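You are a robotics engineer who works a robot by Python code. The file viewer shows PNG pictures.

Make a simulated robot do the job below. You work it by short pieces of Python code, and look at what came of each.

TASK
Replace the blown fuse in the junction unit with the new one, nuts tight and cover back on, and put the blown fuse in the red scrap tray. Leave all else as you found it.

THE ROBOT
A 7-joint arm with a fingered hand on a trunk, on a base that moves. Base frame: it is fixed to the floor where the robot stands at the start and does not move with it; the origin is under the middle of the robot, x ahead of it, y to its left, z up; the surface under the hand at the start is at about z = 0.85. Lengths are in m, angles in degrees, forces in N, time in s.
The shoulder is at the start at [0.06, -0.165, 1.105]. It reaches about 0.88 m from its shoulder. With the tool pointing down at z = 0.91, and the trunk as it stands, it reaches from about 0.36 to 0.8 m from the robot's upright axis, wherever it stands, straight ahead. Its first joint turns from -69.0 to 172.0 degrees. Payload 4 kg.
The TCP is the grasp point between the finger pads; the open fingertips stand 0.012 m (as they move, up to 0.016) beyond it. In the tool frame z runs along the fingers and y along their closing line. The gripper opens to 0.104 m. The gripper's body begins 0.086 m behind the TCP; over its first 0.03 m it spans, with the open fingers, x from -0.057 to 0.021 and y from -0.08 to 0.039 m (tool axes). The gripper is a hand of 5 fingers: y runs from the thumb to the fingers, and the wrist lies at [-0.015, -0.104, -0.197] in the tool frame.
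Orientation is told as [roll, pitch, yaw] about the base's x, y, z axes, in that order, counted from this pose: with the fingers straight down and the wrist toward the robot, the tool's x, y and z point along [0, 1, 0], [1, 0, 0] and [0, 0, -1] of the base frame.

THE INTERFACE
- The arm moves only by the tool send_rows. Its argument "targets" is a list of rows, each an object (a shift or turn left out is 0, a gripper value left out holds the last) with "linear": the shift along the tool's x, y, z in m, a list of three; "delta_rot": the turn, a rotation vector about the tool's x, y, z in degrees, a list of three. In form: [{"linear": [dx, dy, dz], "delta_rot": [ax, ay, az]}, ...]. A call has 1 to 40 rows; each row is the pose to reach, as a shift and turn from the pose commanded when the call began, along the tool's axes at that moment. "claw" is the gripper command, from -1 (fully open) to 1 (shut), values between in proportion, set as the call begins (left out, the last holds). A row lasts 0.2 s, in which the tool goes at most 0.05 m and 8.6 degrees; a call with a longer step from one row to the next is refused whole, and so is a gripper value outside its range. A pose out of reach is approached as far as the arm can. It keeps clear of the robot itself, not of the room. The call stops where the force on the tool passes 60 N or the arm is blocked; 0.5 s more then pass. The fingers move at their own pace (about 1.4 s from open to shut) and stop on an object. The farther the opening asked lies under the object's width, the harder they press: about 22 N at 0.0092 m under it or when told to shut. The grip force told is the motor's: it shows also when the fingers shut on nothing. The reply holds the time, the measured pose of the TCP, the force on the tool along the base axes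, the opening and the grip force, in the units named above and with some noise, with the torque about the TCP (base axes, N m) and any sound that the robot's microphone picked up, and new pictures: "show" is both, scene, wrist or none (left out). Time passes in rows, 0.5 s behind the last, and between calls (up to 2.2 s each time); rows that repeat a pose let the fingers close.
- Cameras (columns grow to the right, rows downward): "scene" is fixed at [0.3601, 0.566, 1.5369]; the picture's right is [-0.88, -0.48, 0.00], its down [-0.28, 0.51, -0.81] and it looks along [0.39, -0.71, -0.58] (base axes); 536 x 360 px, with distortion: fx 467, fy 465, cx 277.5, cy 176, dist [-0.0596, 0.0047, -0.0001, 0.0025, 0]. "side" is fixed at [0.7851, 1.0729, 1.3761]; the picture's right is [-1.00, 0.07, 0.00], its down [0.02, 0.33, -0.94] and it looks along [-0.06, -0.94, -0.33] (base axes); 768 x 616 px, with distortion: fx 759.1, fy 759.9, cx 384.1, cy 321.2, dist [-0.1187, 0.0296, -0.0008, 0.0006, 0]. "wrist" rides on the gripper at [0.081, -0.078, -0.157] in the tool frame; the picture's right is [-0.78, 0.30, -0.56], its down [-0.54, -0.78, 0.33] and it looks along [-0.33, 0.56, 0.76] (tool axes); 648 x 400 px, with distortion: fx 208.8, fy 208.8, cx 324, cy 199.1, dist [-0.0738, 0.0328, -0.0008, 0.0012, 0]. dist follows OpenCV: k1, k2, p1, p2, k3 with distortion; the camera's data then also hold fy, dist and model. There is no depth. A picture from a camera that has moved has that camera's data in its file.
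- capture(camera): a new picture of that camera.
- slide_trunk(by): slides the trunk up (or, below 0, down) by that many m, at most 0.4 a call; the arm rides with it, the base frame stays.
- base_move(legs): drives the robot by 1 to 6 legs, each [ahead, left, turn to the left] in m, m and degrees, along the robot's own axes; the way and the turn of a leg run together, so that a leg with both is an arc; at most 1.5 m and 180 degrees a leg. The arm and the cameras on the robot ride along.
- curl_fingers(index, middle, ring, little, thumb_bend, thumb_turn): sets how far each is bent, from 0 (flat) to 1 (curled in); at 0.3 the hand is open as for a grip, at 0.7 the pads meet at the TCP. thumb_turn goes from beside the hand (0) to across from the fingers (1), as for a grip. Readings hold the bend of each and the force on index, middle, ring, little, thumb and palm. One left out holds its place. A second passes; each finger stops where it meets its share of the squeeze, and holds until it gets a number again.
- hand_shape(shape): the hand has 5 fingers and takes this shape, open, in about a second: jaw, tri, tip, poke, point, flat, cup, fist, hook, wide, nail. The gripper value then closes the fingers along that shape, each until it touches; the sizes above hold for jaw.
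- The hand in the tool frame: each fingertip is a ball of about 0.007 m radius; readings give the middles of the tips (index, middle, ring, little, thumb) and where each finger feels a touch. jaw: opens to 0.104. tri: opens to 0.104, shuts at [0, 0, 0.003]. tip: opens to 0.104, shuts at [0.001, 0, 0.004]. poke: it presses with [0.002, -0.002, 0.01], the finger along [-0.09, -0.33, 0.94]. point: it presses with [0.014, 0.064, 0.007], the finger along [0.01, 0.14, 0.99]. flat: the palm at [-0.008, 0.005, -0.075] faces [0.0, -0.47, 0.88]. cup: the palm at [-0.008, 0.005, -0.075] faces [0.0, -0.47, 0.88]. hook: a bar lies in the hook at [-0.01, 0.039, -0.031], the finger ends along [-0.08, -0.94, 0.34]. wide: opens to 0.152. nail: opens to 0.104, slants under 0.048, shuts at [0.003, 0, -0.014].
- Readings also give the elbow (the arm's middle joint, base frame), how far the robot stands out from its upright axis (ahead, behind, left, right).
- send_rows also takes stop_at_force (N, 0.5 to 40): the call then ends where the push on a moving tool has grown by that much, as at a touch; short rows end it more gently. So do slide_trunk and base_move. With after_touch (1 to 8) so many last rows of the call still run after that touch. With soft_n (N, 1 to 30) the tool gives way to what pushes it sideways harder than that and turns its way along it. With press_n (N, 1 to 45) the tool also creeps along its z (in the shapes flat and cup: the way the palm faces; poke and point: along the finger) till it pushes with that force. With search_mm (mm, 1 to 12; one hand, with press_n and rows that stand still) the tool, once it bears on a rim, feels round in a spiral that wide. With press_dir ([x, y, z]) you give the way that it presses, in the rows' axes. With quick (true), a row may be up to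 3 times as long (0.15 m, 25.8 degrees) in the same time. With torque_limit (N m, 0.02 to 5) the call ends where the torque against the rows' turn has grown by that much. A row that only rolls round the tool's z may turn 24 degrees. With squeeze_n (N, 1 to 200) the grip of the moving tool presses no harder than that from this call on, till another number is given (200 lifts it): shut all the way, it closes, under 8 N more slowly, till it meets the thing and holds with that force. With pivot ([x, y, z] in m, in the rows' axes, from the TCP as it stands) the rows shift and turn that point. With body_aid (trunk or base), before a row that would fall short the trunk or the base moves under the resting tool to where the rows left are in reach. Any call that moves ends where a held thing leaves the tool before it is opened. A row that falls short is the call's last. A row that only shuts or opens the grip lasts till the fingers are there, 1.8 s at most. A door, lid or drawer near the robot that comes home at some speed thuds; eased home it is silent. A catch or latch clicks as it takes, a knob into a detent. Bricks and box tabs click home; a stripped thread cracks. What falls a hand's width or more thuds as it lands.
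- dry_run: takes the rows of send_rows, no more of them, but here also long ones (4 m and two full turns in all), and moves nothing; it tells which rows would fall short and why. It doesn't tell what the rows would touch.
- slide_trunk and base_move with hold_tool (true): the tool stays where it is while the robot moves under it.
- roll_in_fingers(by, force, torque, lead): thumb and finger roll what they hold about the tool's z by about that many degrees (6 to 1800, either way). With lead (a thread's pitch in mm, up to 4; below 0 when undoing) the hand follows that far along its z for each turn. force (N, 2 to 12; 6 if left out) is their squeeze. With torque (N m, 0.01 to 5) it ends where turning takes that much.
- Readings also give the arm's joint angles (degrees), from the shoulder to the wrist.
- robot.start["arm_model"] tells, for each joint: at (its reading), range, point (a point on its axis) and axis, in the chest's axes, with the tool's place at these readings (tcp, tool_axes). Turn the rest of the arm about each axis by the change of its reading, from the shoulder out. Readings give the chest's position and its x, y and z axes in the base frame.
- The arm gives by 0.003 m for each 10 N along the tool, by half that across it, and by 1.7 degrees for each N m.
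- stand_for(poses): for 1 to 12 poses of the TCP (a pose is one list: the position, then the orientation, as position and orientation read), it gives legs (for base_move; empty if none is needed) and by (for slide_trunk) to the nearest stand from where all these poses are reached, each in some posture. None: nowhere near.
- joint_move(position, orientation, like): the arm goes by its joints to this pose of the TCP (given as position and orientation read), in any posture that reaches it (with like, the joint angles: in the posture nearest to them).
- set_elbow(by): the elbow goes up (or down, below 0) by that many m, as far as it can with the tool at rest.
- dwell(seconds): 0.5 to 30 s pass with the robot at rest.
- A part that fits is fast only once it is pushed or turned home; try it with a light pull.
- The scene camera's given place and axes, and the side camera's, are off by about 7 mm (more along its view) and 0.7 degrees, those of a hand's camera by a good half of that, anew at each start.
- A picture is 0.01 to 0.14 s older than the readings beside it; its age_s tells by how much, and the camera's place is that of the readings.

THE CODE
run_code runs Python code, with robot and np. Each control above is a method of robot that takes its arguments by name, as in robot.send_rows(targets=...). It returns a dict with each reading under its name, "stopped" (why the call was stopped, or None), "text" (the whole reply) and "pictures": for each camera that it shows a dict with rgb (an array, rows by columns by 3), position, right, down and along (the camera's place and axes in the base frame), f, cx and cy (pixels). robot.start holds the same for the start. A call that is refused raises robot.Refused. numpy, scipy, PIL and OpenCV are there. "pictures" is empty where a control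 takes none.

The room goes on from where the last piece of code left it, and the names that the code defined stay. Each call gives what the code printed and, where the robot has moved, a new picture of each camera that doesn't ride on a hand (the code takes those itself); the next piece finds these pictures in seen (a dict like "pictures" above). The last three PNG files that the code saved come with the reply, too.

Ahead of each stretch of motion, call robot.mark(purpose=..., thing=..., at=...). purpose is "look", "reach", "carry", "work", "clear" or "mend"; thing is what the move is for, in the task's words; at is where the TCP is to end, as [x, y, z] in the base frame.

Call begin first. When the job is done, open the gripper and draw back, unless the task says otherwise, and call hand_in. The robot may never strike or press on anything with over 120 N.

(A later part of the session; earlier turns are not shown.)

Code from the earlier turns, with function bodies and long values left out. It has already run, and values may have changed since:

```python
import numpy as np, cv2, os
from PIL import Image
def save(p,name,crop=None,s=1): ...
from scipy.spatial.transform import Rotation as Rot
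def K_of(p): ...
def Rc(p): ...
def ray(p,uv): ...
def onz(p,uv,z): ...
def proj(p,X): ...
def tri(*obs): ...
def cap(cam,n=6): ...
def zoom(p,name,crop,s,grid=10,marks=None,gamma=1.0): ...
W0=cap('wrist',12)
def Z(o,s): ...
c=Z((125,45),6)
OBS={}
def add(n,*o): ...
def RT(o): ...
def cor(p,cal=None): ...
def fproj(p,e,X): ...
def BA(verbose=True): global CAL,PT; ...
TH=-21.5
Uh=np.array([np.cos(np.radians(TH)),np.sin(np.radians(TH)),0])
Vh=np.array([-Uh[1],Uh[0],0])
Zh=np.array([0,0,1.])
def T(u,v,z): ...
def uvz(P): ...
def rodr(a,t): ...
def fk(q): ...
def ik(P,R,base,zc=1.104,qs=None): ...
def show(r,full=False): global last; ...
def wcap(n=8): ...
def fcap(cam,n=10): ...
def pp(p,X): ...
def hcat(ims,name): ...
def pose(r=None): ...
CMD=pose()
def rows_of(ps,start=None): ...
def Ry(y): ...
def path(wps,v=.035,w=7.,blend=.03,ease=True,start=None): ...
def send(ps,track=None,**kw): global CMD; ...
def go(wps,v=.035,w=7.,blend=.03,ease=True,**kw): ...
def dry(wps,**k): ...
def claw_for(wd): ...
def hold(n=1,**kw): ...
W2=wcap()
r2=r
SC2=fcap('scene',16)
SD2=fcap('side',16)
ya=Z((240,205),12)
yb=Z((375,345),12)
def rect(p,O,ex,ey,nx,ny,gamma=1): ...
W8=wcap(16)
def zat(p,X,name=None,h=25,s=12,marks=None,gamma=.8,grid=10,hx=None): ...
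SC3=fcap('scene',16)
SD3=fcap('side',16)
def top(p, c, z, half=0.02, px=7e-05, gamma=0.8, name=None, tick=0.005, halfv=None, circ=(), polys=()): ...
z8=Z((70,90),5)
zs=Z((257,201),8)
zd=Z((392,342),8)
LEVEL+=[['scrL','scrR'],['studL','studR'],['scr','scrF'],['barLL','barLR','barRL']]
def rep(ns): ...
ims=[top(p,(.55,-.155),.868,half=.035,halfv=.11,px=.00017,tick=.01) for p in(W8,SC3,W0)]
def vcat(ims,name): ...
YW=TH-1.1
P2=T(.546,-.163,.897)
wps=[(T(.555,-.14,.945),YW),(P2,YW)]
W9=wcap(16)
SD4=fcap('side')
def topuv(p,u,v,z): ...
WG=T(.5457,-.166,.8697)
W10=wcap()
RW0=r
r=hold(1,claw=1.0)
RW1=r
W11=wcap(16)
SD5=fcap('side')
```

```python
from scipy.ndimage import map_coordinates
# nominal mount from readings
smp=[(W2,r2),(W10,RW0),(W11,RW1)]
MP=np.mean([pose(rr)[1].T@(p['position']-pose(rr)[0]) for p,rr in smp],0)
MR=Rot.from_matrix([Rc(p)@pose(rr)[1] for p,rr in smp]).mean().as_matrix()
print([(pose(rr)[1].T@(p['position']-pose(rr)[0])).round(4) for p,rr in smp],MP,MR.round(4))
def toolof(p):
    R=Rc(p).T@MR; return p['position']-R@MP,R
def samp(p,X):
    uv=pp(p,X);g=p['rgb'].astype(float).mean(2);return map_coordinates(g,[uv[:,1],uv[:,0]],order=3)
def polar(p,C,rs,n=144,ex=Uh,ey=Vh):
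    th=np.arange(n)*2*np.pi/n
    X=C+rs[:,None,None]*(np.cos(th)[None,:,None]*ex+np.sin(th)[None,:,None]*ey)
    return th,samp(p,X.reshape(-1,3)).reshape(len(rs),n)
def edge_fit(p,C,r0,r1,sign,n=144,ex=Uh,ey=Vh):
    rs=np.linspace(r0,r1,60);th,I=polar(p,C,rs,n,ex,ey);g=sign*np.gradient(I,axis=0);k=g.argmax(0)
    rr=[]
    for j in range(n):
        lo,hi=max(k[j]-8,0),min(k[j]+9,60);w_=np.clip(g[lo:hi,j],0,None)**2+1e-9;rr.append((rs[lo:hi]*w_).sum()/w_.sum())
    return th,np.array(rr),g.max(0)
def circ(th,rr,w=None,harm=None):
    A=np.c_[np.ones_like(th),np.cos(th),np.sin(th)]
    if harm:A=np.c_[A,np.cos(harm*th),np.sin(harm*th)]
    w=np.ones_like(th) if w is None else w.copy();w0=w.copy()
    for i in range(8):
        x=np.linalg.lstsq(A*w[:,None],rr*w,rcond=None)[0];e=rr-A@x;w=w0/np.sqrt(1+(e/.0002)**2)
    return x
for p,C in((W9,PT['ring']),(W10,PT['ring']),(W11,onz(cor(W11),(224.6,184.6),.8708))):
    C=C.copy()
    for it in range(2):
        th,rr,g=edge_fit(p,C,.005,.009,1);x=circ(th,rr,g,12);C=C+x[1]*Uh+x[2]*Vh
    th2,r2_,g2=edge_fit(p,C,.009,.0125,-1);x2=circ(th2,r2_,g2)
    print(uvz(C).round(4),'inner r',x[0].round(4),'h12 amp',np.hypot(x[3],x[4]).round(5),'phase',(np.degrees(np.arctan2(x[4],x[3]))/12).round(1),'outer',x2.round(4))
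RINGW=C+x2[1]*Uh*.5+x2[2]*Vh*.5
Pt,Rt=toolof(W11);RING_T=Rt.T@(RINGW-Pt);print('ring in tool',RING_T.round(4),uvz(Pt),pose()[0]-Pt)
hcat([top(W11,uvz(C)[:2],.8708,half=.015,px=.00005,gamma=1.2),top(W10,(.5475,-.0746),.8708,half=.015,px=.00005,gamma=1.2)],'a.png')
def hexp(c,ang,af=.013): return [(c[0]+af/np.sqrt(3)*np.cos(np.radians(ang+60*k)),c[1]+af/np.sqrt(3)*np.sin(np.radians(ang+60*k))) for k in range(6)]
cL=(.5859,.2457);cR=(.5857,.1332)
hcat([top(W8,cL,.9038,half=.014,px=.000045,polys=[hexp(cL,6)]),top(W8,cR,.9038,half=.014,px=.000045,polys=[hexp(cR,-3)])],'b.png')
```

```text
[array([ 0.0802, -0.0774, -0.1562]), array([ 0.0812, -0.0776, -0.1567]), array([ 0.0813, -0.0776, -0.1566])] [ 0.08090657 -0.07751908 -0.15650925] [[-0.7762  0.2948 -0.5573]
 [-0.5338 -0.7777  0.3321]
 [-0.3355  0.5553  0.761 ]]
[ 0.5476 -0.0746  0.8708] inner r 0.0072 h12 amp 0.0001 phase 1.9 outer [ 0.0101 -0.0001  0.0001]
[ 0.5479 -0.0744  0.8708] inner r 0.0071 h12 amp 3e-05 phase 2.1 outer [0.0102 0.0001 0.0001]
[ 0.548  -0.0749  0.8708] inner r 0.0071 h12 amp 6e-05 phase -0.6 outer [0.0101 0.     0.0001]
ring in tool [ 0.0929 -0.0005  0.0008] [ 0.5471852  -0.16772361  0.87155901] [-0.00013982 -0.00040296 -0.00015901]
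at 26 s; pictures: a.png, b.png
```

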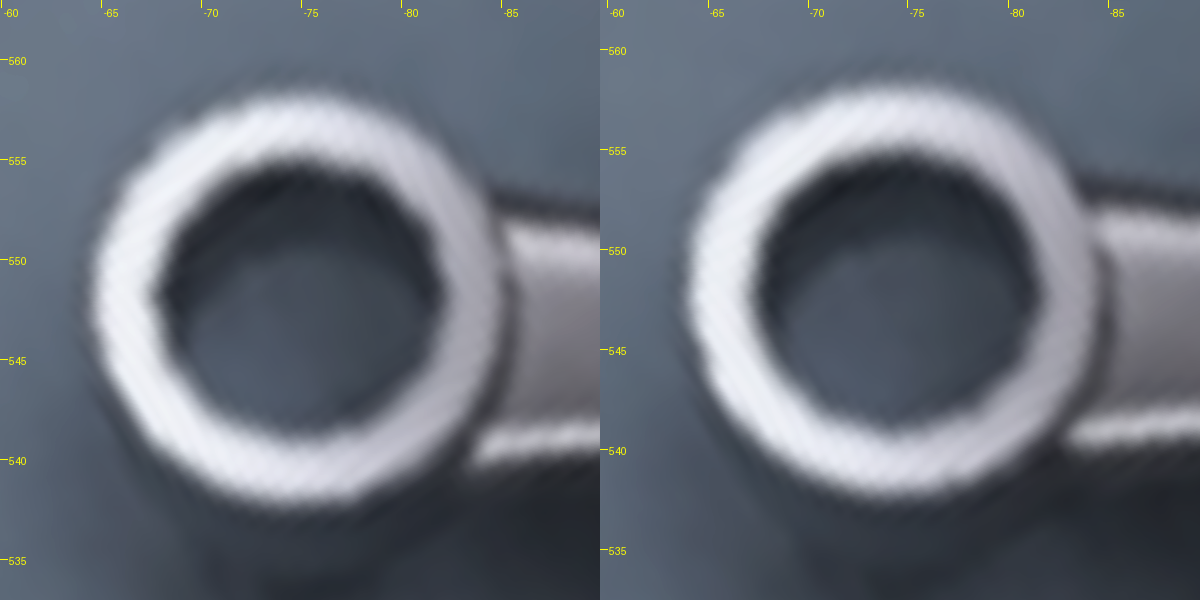

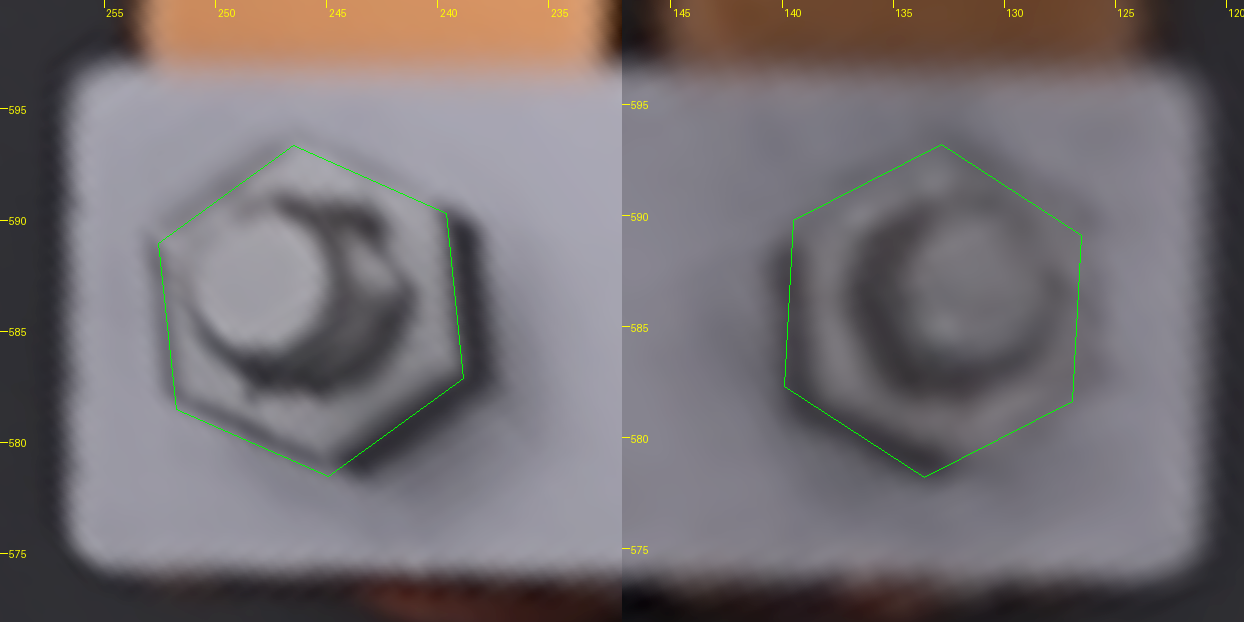

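```python
WR_CMD=(CMD[0].copy(),CMD[1].copy());WR_MEAS=toolof(W11);RING_T0=RING_T.copy()
def tcp_for(c,rel,zring,RTool=None):
    R=Ry(TH+rel);return T(c[0],c[1],zring)-R@(RING_T if RTool is None else RTool),R
Ph,Rh=tcp_for(cR,2.8,.9245)
wps=[(CMD[0]+[0,0,.075],CMD[1]),(Ph+[0,0,.025],Rh),(Ph,Rh)]
robot.mark(purpose='carry',thing='wrench to the right nut',at=Ph.round(4).tolist())
r=go(wps,v=.028,blend=.022)
print(r['fingertips'],r['joint angles'])
W12=wcap(16);SD6=fcap('side');SC6=fcap('scene')
def ringfit(p,RT_=None,verbose=True):
    Pt,Rt=toolof(p);C=Pt+Rt@(RING_T if RT_ is None else RT_)
    for it in range(4):
        th2,r2_,g2=edge_fit(p,C,.0085,.0125,-1);x2=circ(th2,r2_,g2);C=C+x2[1]*Uh+x2[2]*Vh
    th,rr,g=edge_fit(p,C,.0055,.0085,1);x=circ(th,rr,g)
    if verbose:print('ring',uvz(C).round(4),'tool',(Rt.T@(C-Pt)).round(4),'outer',x2.round(5),'inner',x.round(5))
    return C
C=ringfit(W12)
print('tool',uvz(toolof(W12)[0]).round(4),'target',uvz(Ph).round(4))
hcat([top(W12,cR,C[2],half=.02,px=.00006,circ=[(*uvz(C)[:2],.0101)]),top(W12,cR,.9038,half=.02,px=.00006,polys=[hexp(cR,2)])],'a.png')
hcat([zat(SD6,T(*cR,.915),h=22,s=14),zat(SC6,T(*cR,.915),h=22,s=14)],'b.png')
save(W12,'w.png',s=2)
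```

```text
t 29.1 uvz [0.5904 0.0408 0.9273] ori [0.1, 0.4, -18.7] F(uvz) [-0.3  0.6 -1.2] tq [0.0, 0.03, -0.02] w 0.0077 g 21.8 [10.5, 10.4, 0.0, 0.0, 20.9, 0.1] stop None
    touch: [[0.0076, 0.0052, 0.0035], [-0.0121, 0.0049, 0.0028], -, -, [-0.0007, -0.0091, 0.003]] | joints allow a turn about the tool's z of: [60.0, -210.0]
[[0.0062, 0.0091, 0.004], [-0.011, 0.0096, 0.0044], [-0.025, -0.0044, -0.0659], [-0.037, -0.0071, -0.0698], [-0.001, -0.0134, 0.0023]] [60.5, 91.3, -57.1, 127.2, 66.5, -65.8, 47.1]
ring [0.5875 0.1321 0.9255] tool [ 0.0917 -0.0001  0.0008] outer [ 0.00996 -0.       0.     ] inner [ 0.00693 -0.00023 -0.00014]
tool [0.5922 0.0406 0.926 ] target [0.5908 0.0405 0.9253]
at 29 s; pictures: scene, side, a.png, b.png, w.png
```

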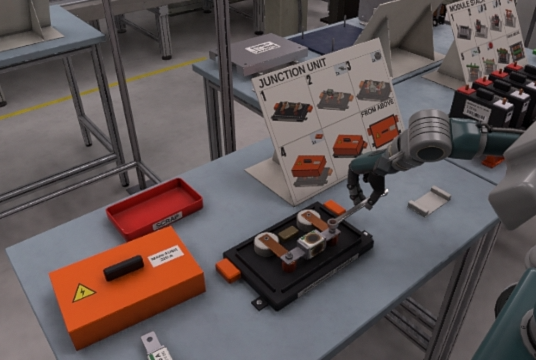

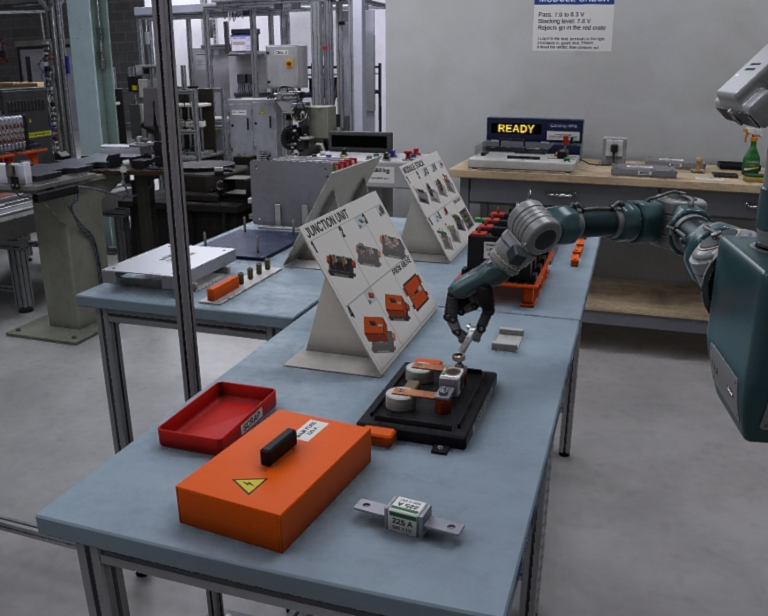

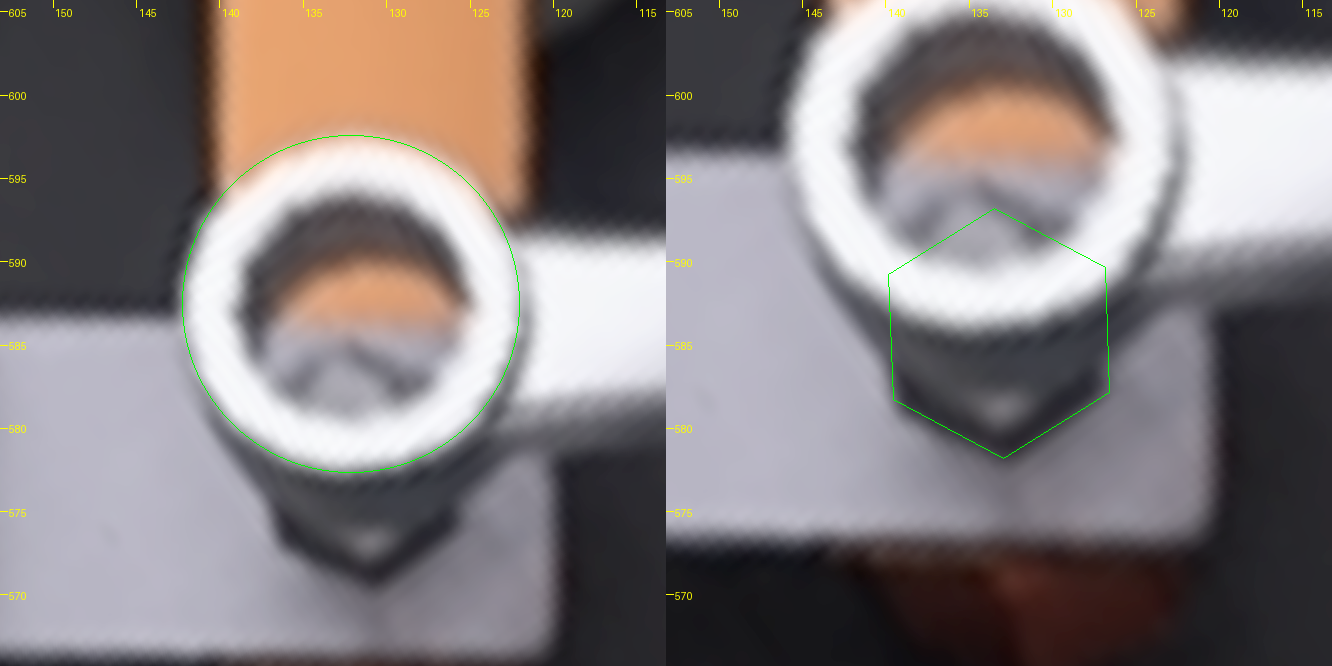

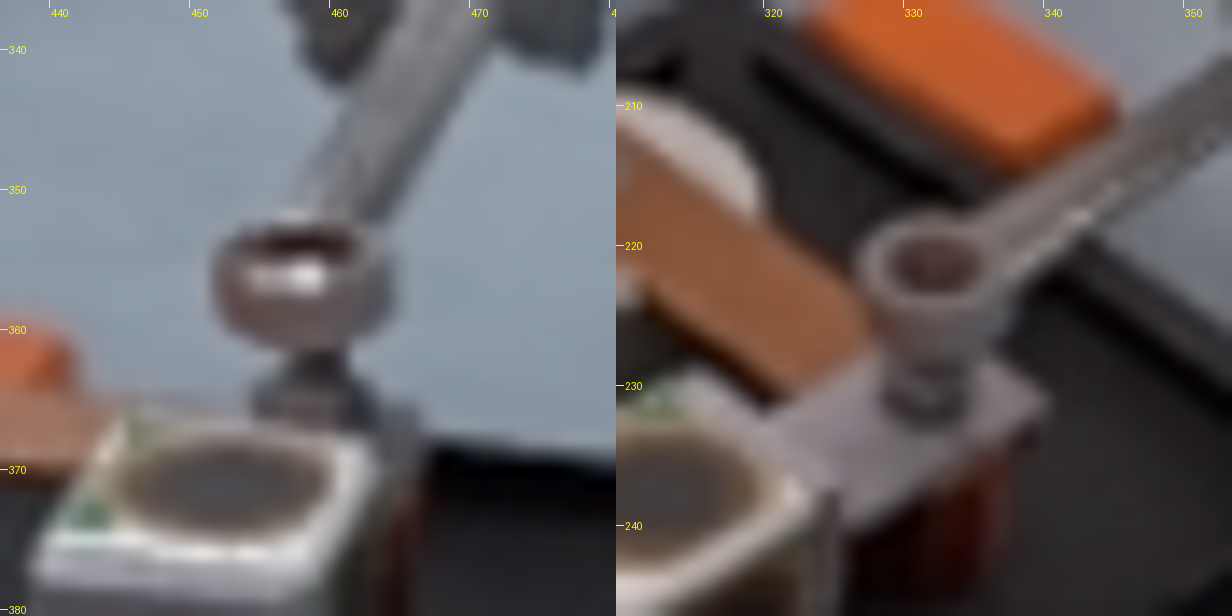

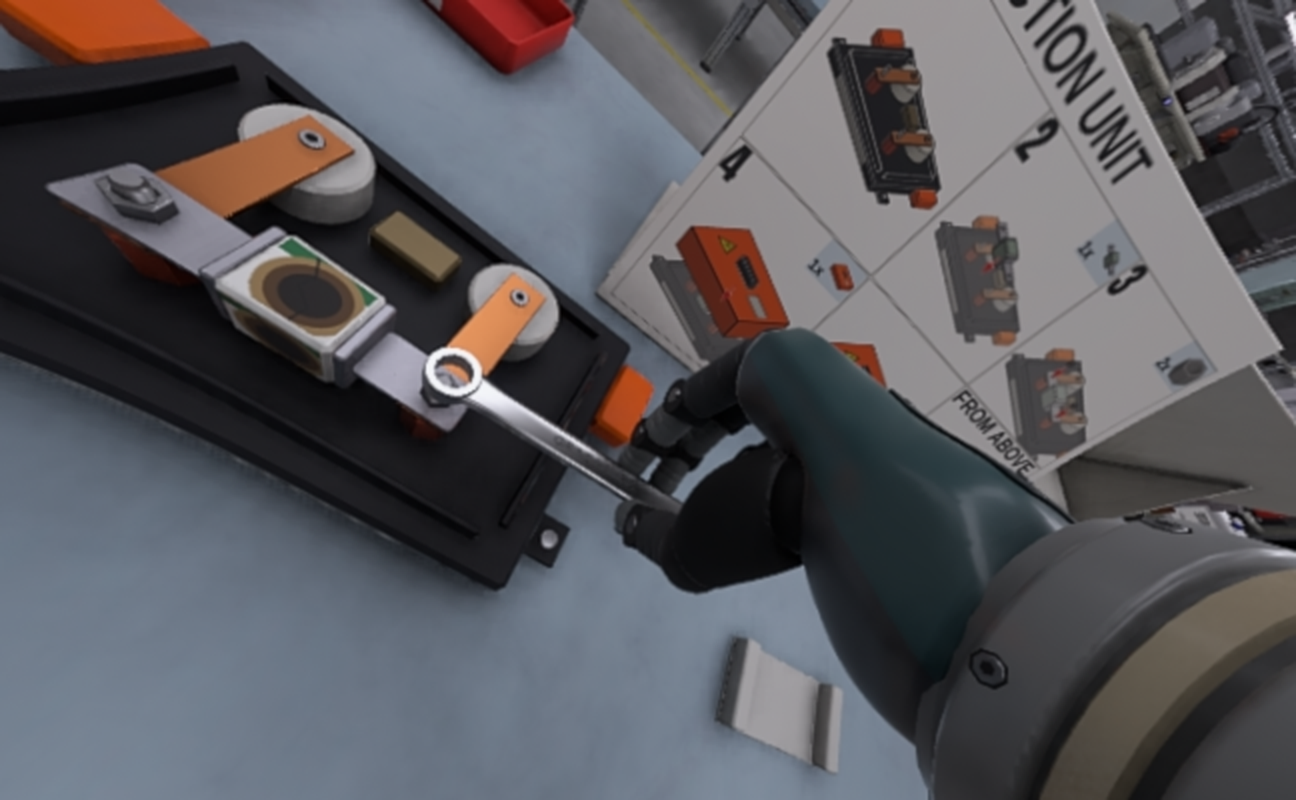

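```python
def blob(p,X,r0=.0012,r1=.0034,sign=1):
    C=X.copy()
    for it in range(5):
        th,rr,g=edge_fit(p,C,r0,r1,sign,n=36);x=circ(th,rr,g);C=C+x[1]*Uh+x[2]*Vh
    return C,x[0]
for p in(W8,W12):
    for n in('scrL','scrR'):
        C,rr=blob(p,PT[n]);print(n,((uvz(C)-uvz(PT[n]))*1000).round(2),rr)
def org(p,X,h,hx=None):
    u,v=np.round(pp(p,X)[0]).astype(int);return (u-(hx or h),v-h)
o1=org(SD6,T(*cR,.915),22);o2=org(SC6,T(*cR,.915),22)
X,e=tri((cor(SD6),Z(o1,14)(303,243)),(cor(SC6),Z(o2,14)(934-616,260)));print('ring by fixed cams',uvz(X).round(4),e)
hcat([top(W12,(.586,.19),.899,half=.02,halfv=.075,px=.00011)],'a.png')
hcat([top(W8,(.586,.19),.899,half=.02,halfv=.075,px=.00011)],'b.png')
```

```text
scrL [-0.06 -0.24  0.  ] 0.0020292221090270424
scrR [-0.08 -0.42  0.  ] 0.0019711383184428726
scrL [0.72 0.7  0.  ] 0.0021839646727334055
scrR [0.77 0.56 0.  ] 0.0019639614400710046
ring by fixed cams [0.5882 0.1319 0.9236] [0.1, 0.1]
at 29 s; pictures: a.png, b.png
```

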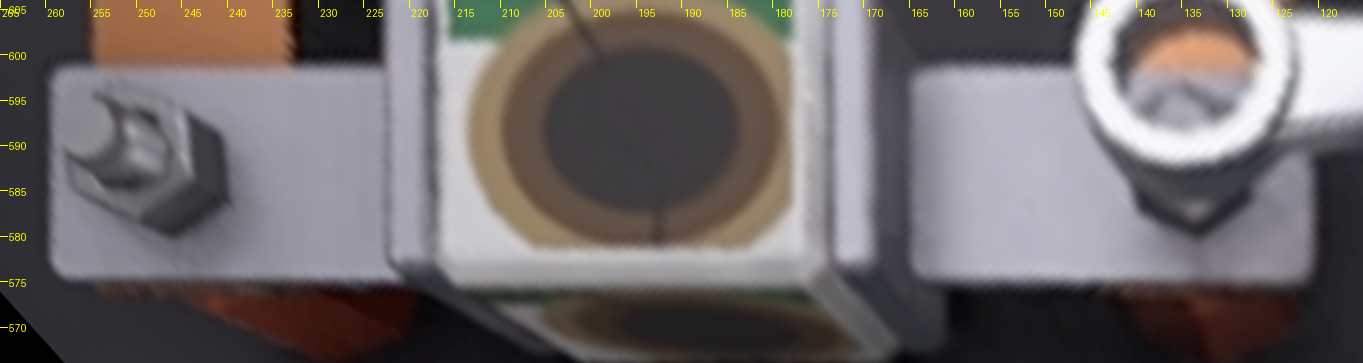

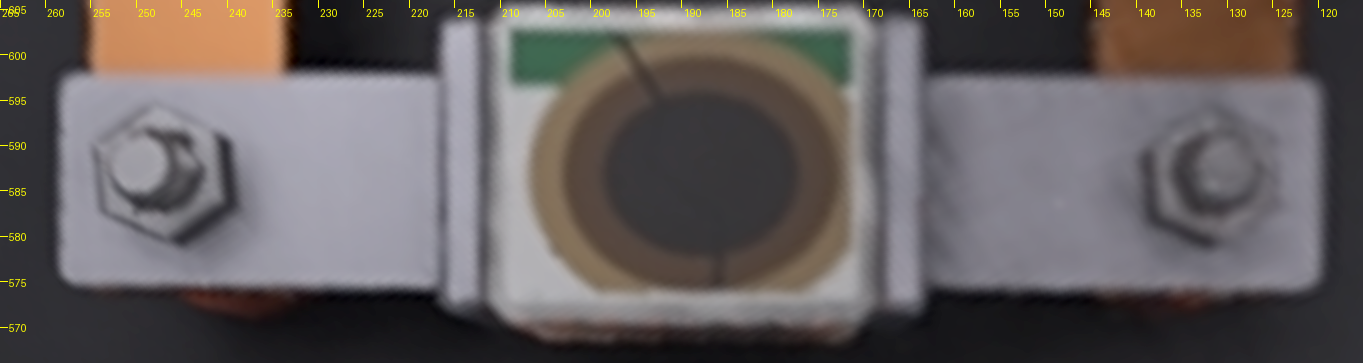

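```python
cR=(.5859,.1334);cL=(.5860,.2457);ZB=.899;ZN=.9055;ZS=.911
def nudge(du=0,dv=0,dz=0,dyaw=0,n=2,piv=None,**kw):
    P,R=CMD;ps=[]
    for k in range(1,n+1):
        f=k/n;Rz=rodr(Zh,np.radians(dyaw*f));c=P if piv is None else piv
        ps.append((c+Rz@(P-c)+T(du*min(1,2*f),dv*min(1,2*f),dz*f),Rz@R))
    return send(ps,**kw)
def reg(p,names=('scrL','scrR')):
    """shift the wrist picture's place in the plane so the screw heads fall on the model"""
    d=[]
    for n in names:
        C,rr=blob(p,PT[n]);d.append(C-PT[n]);print(' ',n,((uvz(C)-uvz(PT[n]))*1000).round(2)[:2],round(rr*1000,2),end='')
    print();q=dict(p);q['position']=p['position']-np.mean(d,0);return q
def ring3(p,rad=.0086,verbose=True):
    Pt,Rt=toolof(p);C=Pt+Rt@RING_T;o=cor(p)['position']
    for it in range(5):
        th2,r2_,g2=edge_fit(p,C,.0085,.0125,-1);x2=circ(th2,r2_,g2)
        th,rr,g=edge_fit(p,C,.0055,.0085,1);x=circ(th,rr,g)
        C=C+(x2[1]+x[1])/2*Uh+(x2[2]+x[2])/2*Vh
    C1=o+(C-o)*rad/((x[0]+x2[0])/2)
    if verbose:print('ring (z held)',uvz(C).round(4),'by size',uvz(C1).round(4),'tool',(Rt.T@(C-Pt)).round(4),(Rt.T@(C1-Pt)).round(4),x[0].round(5),x2[0].round(5))
    return C,C1
RING_T=np.array([.0918,.0011,.0030])
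robot.mark(purpose='carry',thing='wrench onto the right nut',at=(CMD[0]+T(-.002,.0014,-.006)).round(4).tolist())
r=nudge(-.002,.0014,-.006)
def look(c,z=ZN,ang=0,names=('scrL','scrR'),ringz=None):
    global Wk,SDk,SCk
    Wk=reg(wcap(12),names) if names else wcap(12);SDk=fcap('side');SCk=fcap('scene')
    C,C1=ring3(Wk);print('tool',uvz(toolof(Wk)[0]).round(4))
    hcat([top(Wk,c,ZS,half=.018,px=.00006,circ=[(*c,.0033)]),top(Wk,c,ZB,half=.018,px=.00006,polys=[hexp(c,ang)])],'a.png')
    hcat([zat(SDk,T(*c,.91),h=20,s=15,marks=[C,T(*c,ZS)]),zat(SCk,T(*c,.91),h=20,s=15,marks=[C,T(*c,ZS)])],'b.png')
    return C,C1
C,C1=look(cR,ang=2)
```

```text
t 29.9 uvz [0.5896 0.0426 0.9205] ori [0.1, 0.4, -18.7] F(uvz) [-0.3 -0.   0. ] tq [0.01, -0.03, -0.01] w 0.0077 g 21.6 [10.5, 10.3, 0.0, 0.0, 20.9, 0.0] stop None
    touch: [[0.0082, 0.0053, 0.0036], [-0.0111, 0.0044, 0.0029], -, -, [-0.0003, -0.0091, 0.0029]] | joints allow a turn about the tool's z of: [60.0, -210.0]
  scrL [0.5 1.6] 2.31  scrR [0.59 0.7 ] 2.05
ring (z held) [0.5846 0.1324 0.9186] by size [0.5854 0.1325 0.9168] tool [0.0918 0.0009 0.003 ] [0.0919 0.0017 0.0048] 0.00693 0.01007
tool [0.5884 0.0406 0.9213]
at 30 s; pictures: scene, side, a.png, b.png
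```

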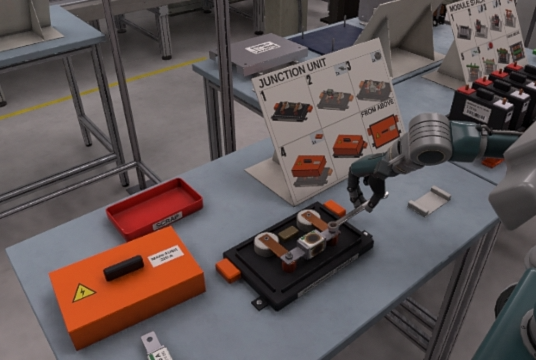

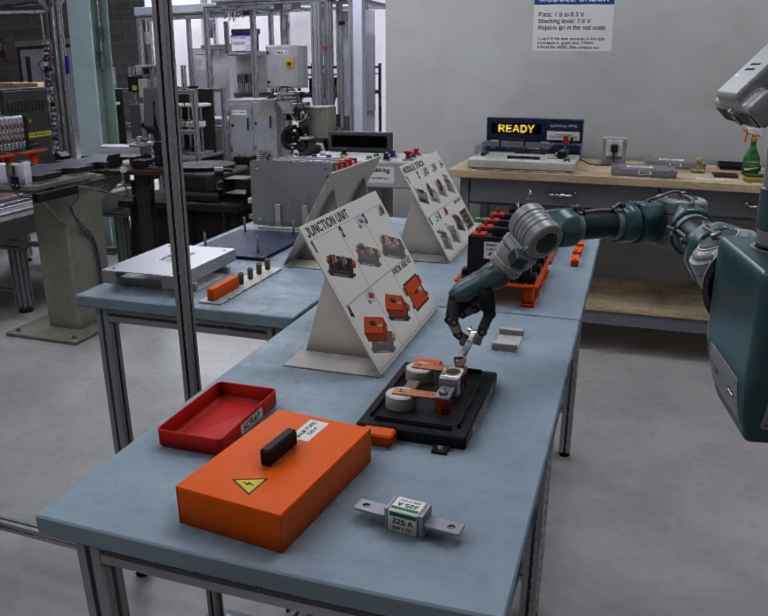

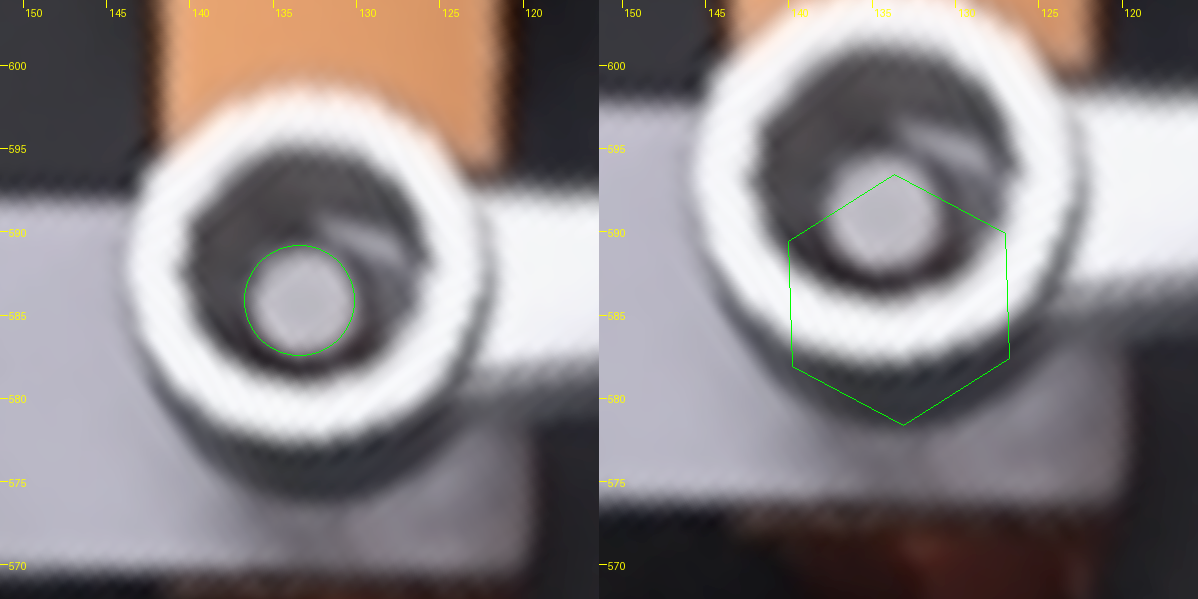

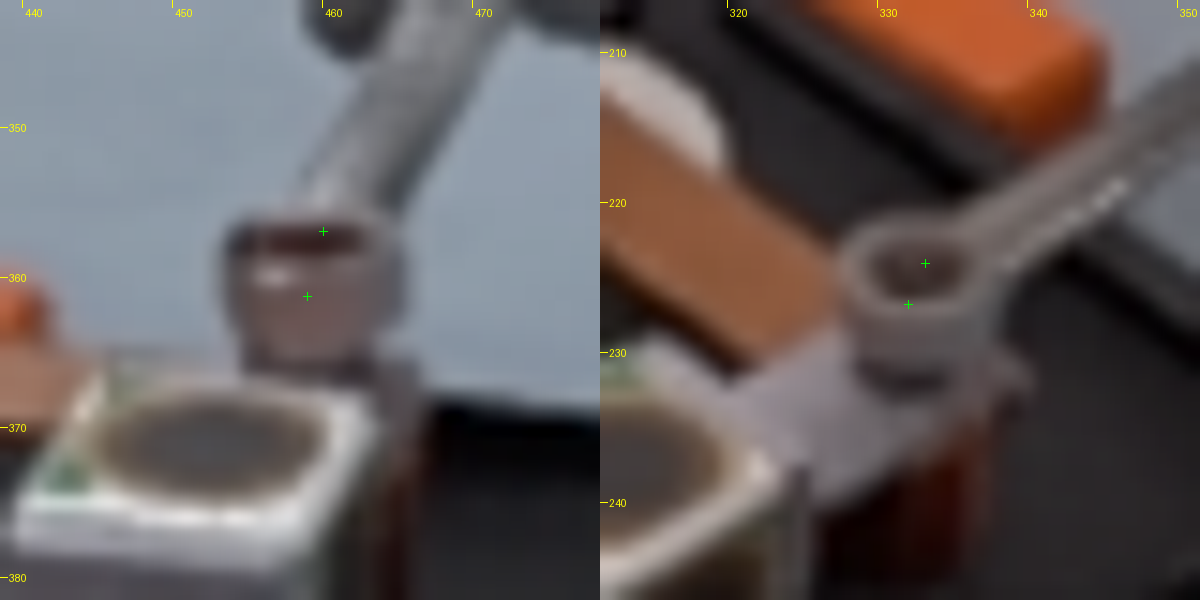

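```python
RING_T=np.array([.0919,.0015,.0044])
r=nudge(.0003,.0007,-.009,n=4,stop_at_force=3)
C,C1=look(cR,ang=2)
```

```text
t 31.8 uvz [0.589  0.0395 0.9127] ori [0.2, 0.4, -18.7] F(uvz) [-0.  -0.4 -0.7] tq [0.03, -0.01, -0.02] w 0.0078 g 22.1 [11.2, 10.0, 0.0, 0.0, 21.0, 0.0] stop None
    touch: [[0.008, 0.0054, 0.0044], [-0.0113, 0.0046, 0.0037], -, -, [-0.0011, -0.0086, 0.0034]] | joints allow a turn about the tool's z of: [120.0, -210.0]
  scrL [0.57 1.04] 2.21  scrR [0.66 0.37] 2.12
ring (z held) [0.5894 0.1317 0.9089] by size [0.5865 0.1311 0.9148] tool [0.0921 0.0051 0.0044] [ 0.0916  0.0022 -0.0015] 0.00733 0.01054
tool [0.5889 0.0395 0.9129]
at 32 s; pictures: scene, side, a.png, b.png
```

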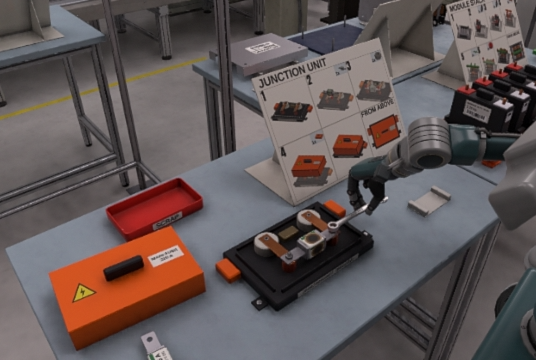

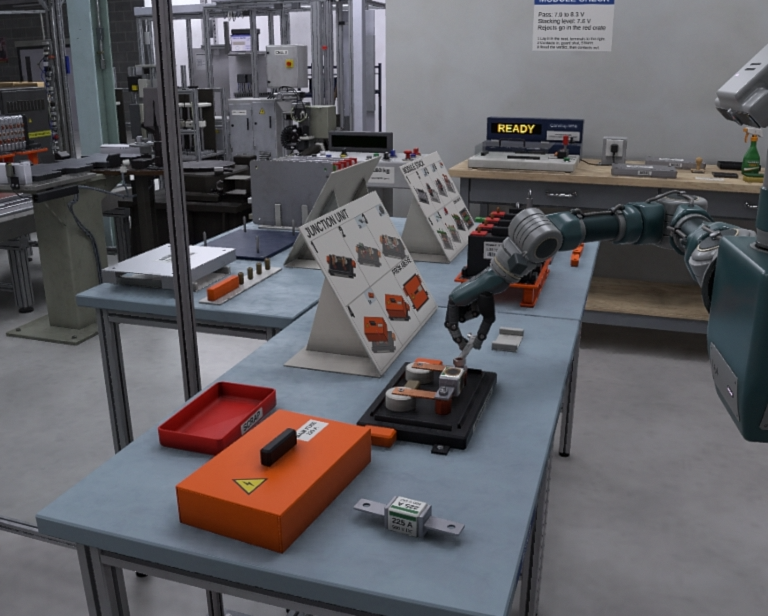

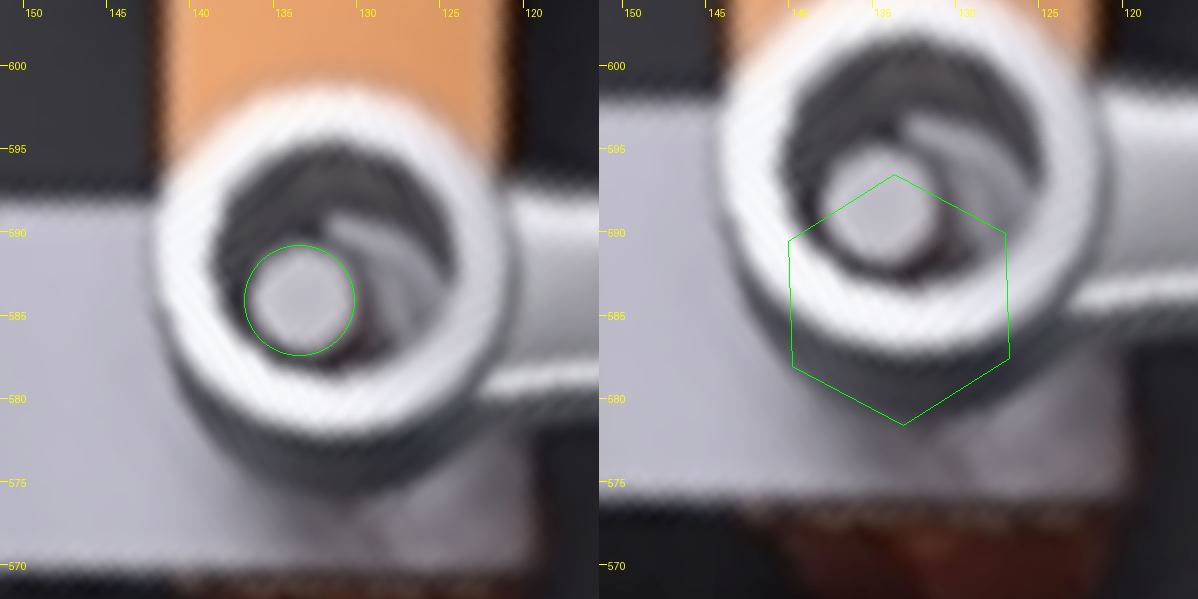

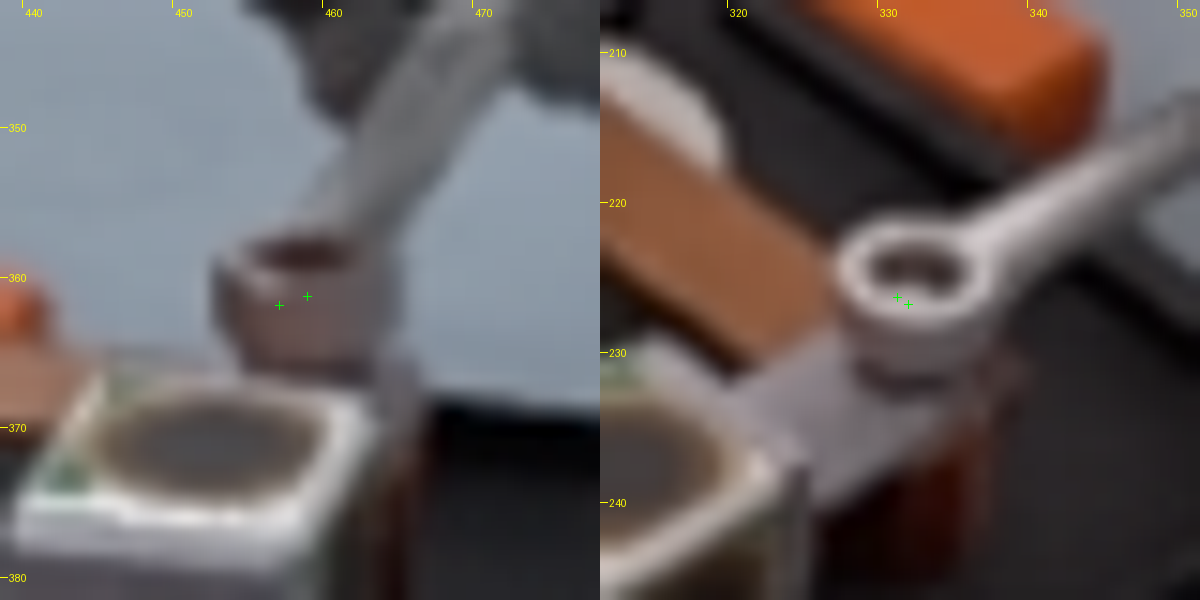

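```python
RING_T=np.array([.0917,.002,.000])
r=nudge(-.0005,.0022,0,n=2)
C,C1=look(cR,ang=2)
```

```text
t 32.7 uvz [0.5894 0.0436 0.9115] ori [0.0, 0.1, -18.4] F(uvz) [ 0.4 -0.1  0. ] tq [0.06, -0.03, -0.03] w 0.0078 g 21.8 [10.8, 10.4, 0.0, 0.0, 21.1, 0.0] stop None
    touch: [[0.0067, 0.0053, 0.0038], [-0.0105, 0.0053, 0.0038], -, -, [-0.002, -0.0092, 0.0032]] | joints allow a turn about the tool's z of: [120.0, -210.0]
  scrL [0.75 1.16] 2.27  scrR [0.78 0.56] 2.04
ring (z held) [0.5854 0.1335 0.9121] by size [0.5838 0.1332 0.9154] tool [ 0.0914  0.0017 -0.    ] [ 0.0912  0.0001 -0.0033] 0.00719 0.01039
tool [0.5888 0.0421 0.912 ]
at 33 s; pictures: scene, side, a.png, b.png
```

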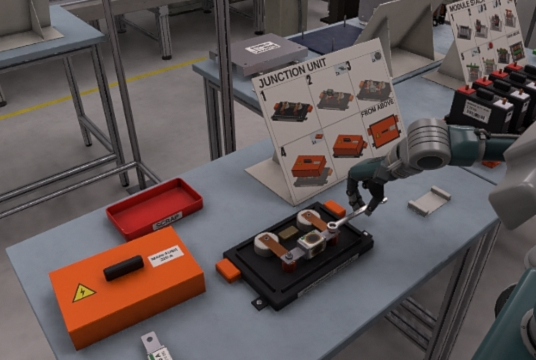

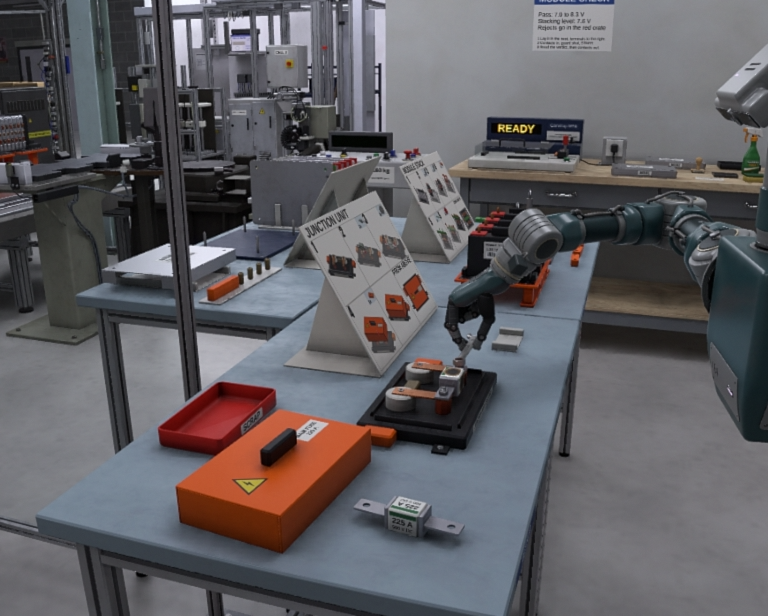

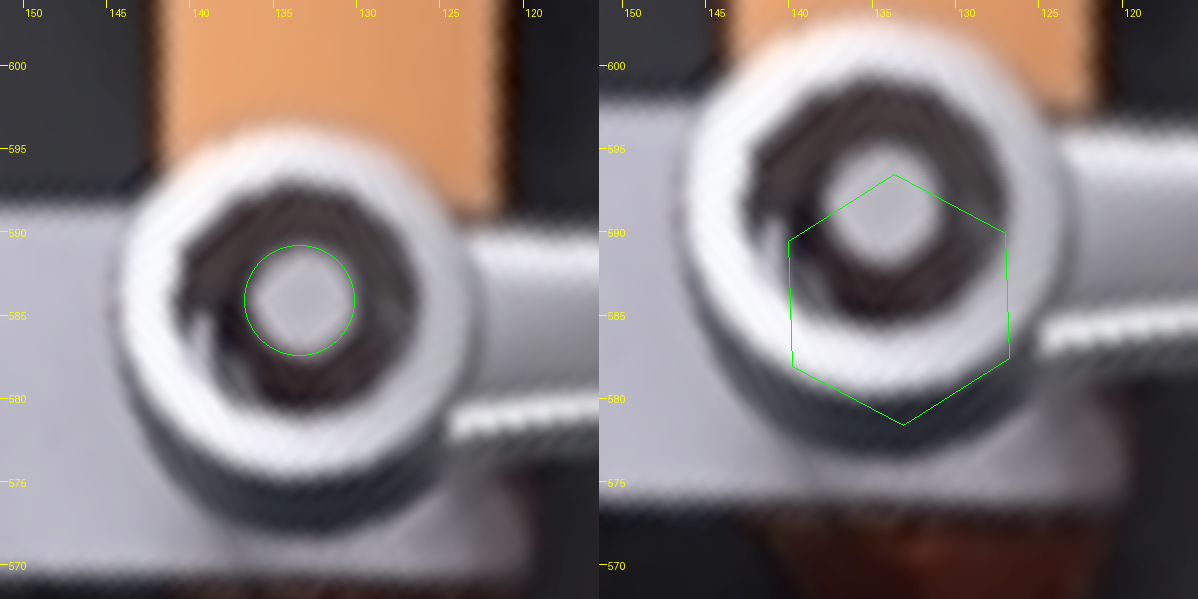

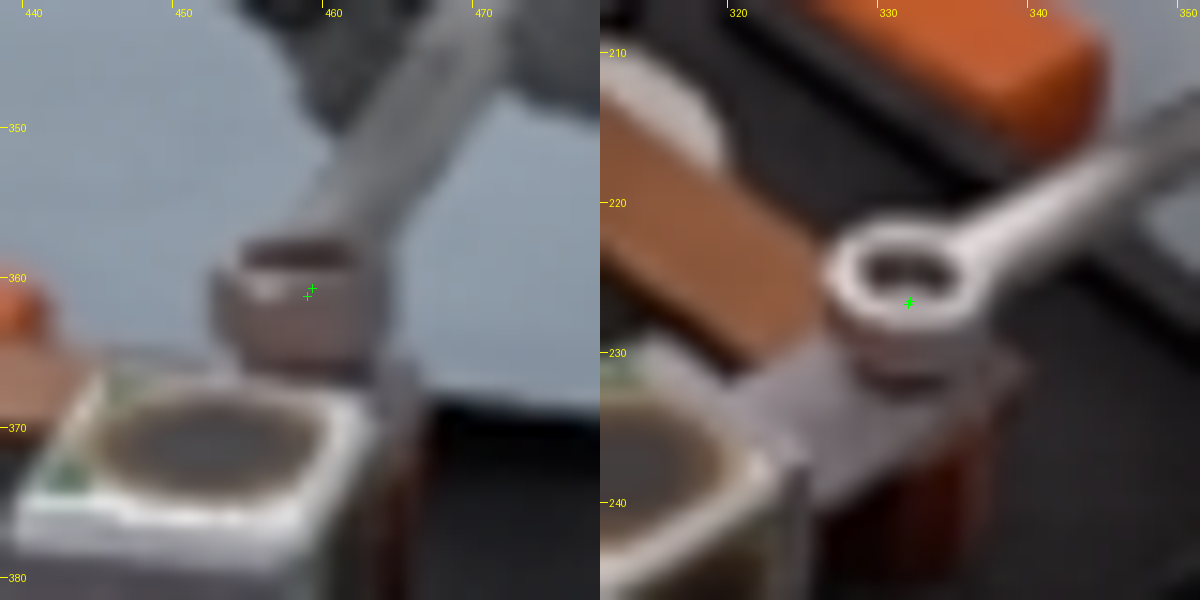

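```python
Wp,SDp,SCp=Wk,SDk,SCk
C,C1=look(cR,ang=2)
print(robot.capture(camera='wrist')['text'],robot.capture(camera='wrist')['taken'])
hcat([zat(SDp,T(*cR,.91),h=14,s=14),zat(SDk,T(*cR,.91),h=14,s=14),zat(SD3,T(*cR,.91),h=14,s=14)],'c.png')
```

```text
scrL [0.74 1.16] 2.26  scrR [0.78 0.55] 2.05
ring (z held) [0.5854 0.1335 0.9121] by size [0.5838 0.1332 0.9154] tool [ 0.0914  0.0017 -0.    ] [ 0.0912  0.0001 -0.0033] 0.00719 0.01039
tool [0.5888 0.0421 0.912 ]
taken
at 33 s; pictures: a.png, b.png, c.png
```

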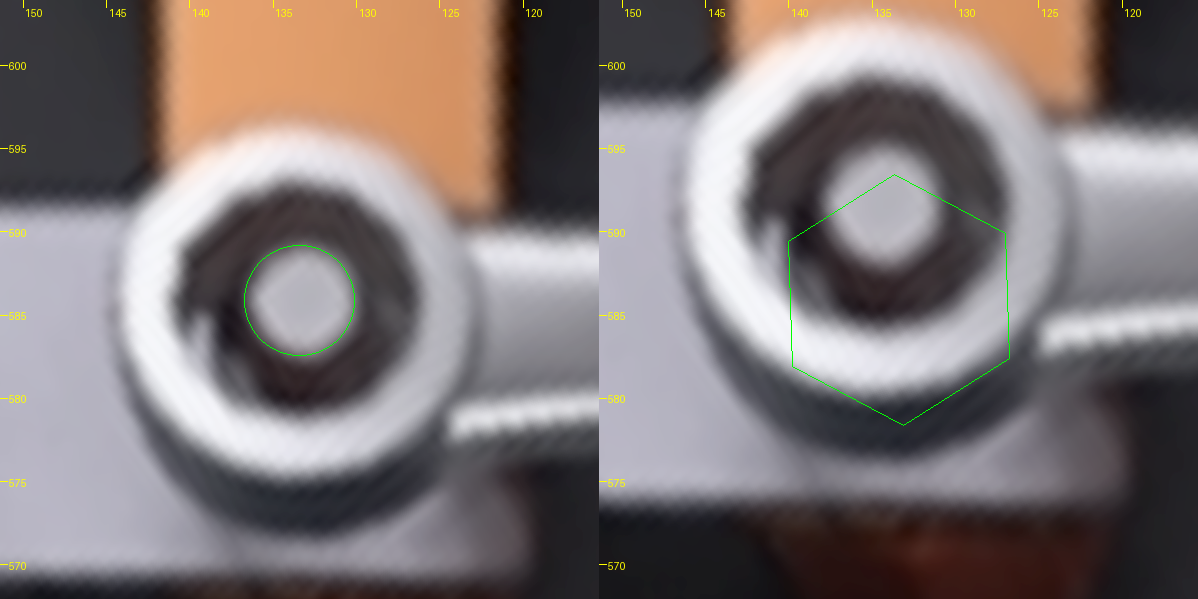

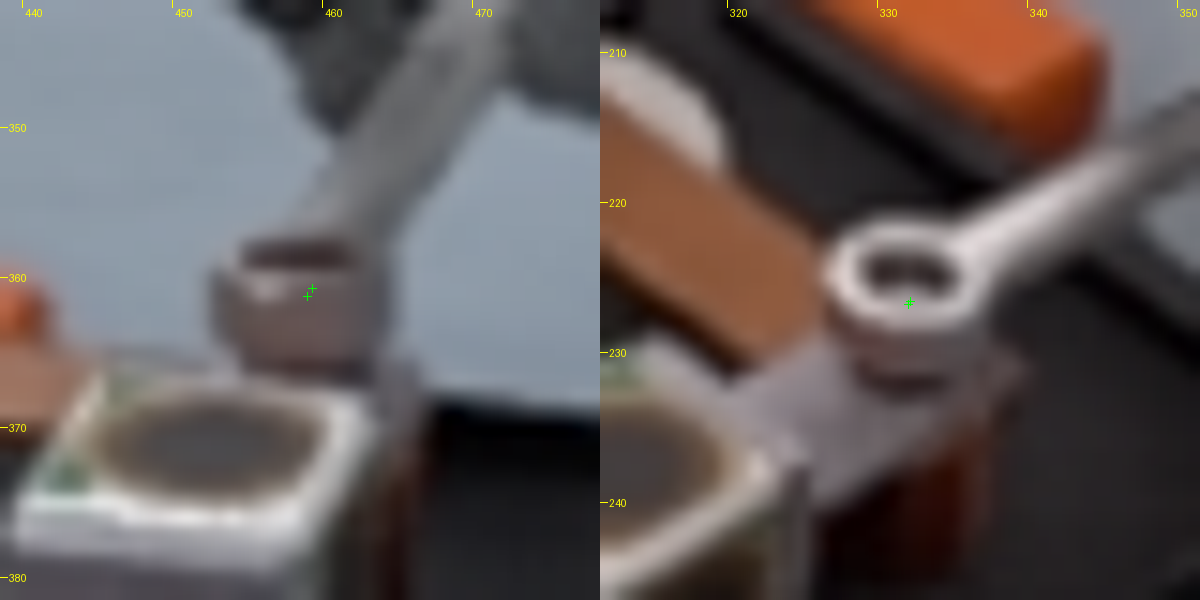

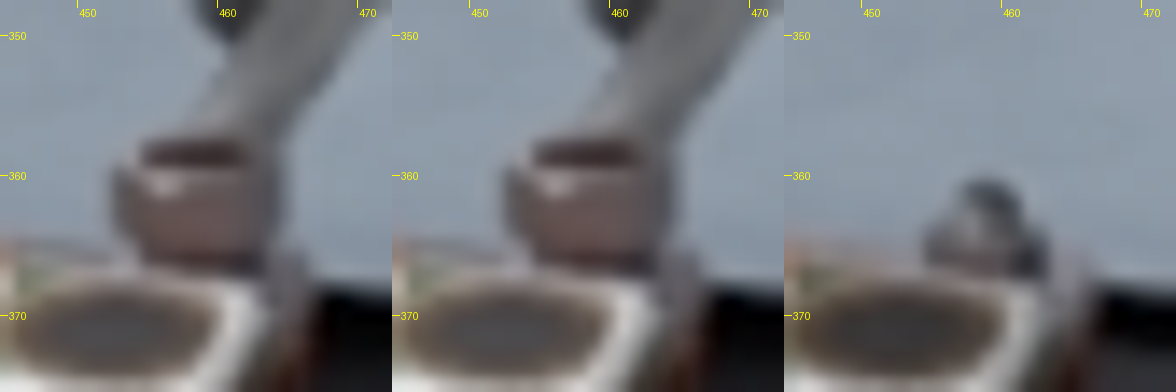

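```python
print(Wk['age_s'],SDk['age_s'],SCk['age_s'])
r=nudge(0,0,-.0025,n=2)
C,C1=look(cR,ang=2)
print(Wk['age_s'],SDk['age_s'],SCk['age_s'])
```

```text
0.038 0.12 0.096
t 33.2 uvz [0.5907 0.0437 0.9101] ori [0.0, 0.1, -18.4] F(uvz) [ 0.4 -0.5 -1.5] tq [0.02, -0.02, -0.01] w 0.0078 g 22.3 [10.8, 10.2, 0.0, 0.0, 21.1, 0.0] stop None
    touch: [[0.0072, 0.0048, 0.0041], [-0.0104, 0.005, 0.0043], -, -, [-0.0018, -0.0091, 0.0022]] | joints allow a turn about the tool's z of: [120.0, -210.0]
  scrL [-0.61  0.5 ] 2.24  scrR [-0.34  0.38] 2.11
ring (z held) [0.5866 0.1338 0.9096] by size [0.5832 0.1331 0.9166] tool [0.0913 0.0022 0.    ] [ 0.0908 -0.0013 -0.007 ] 0.00732 0.0107
tool [0.5896 0.0426 0.9097]
0.019 0.068 0.11
at 33 s; pictures: scene, side, a.png, b.png
```

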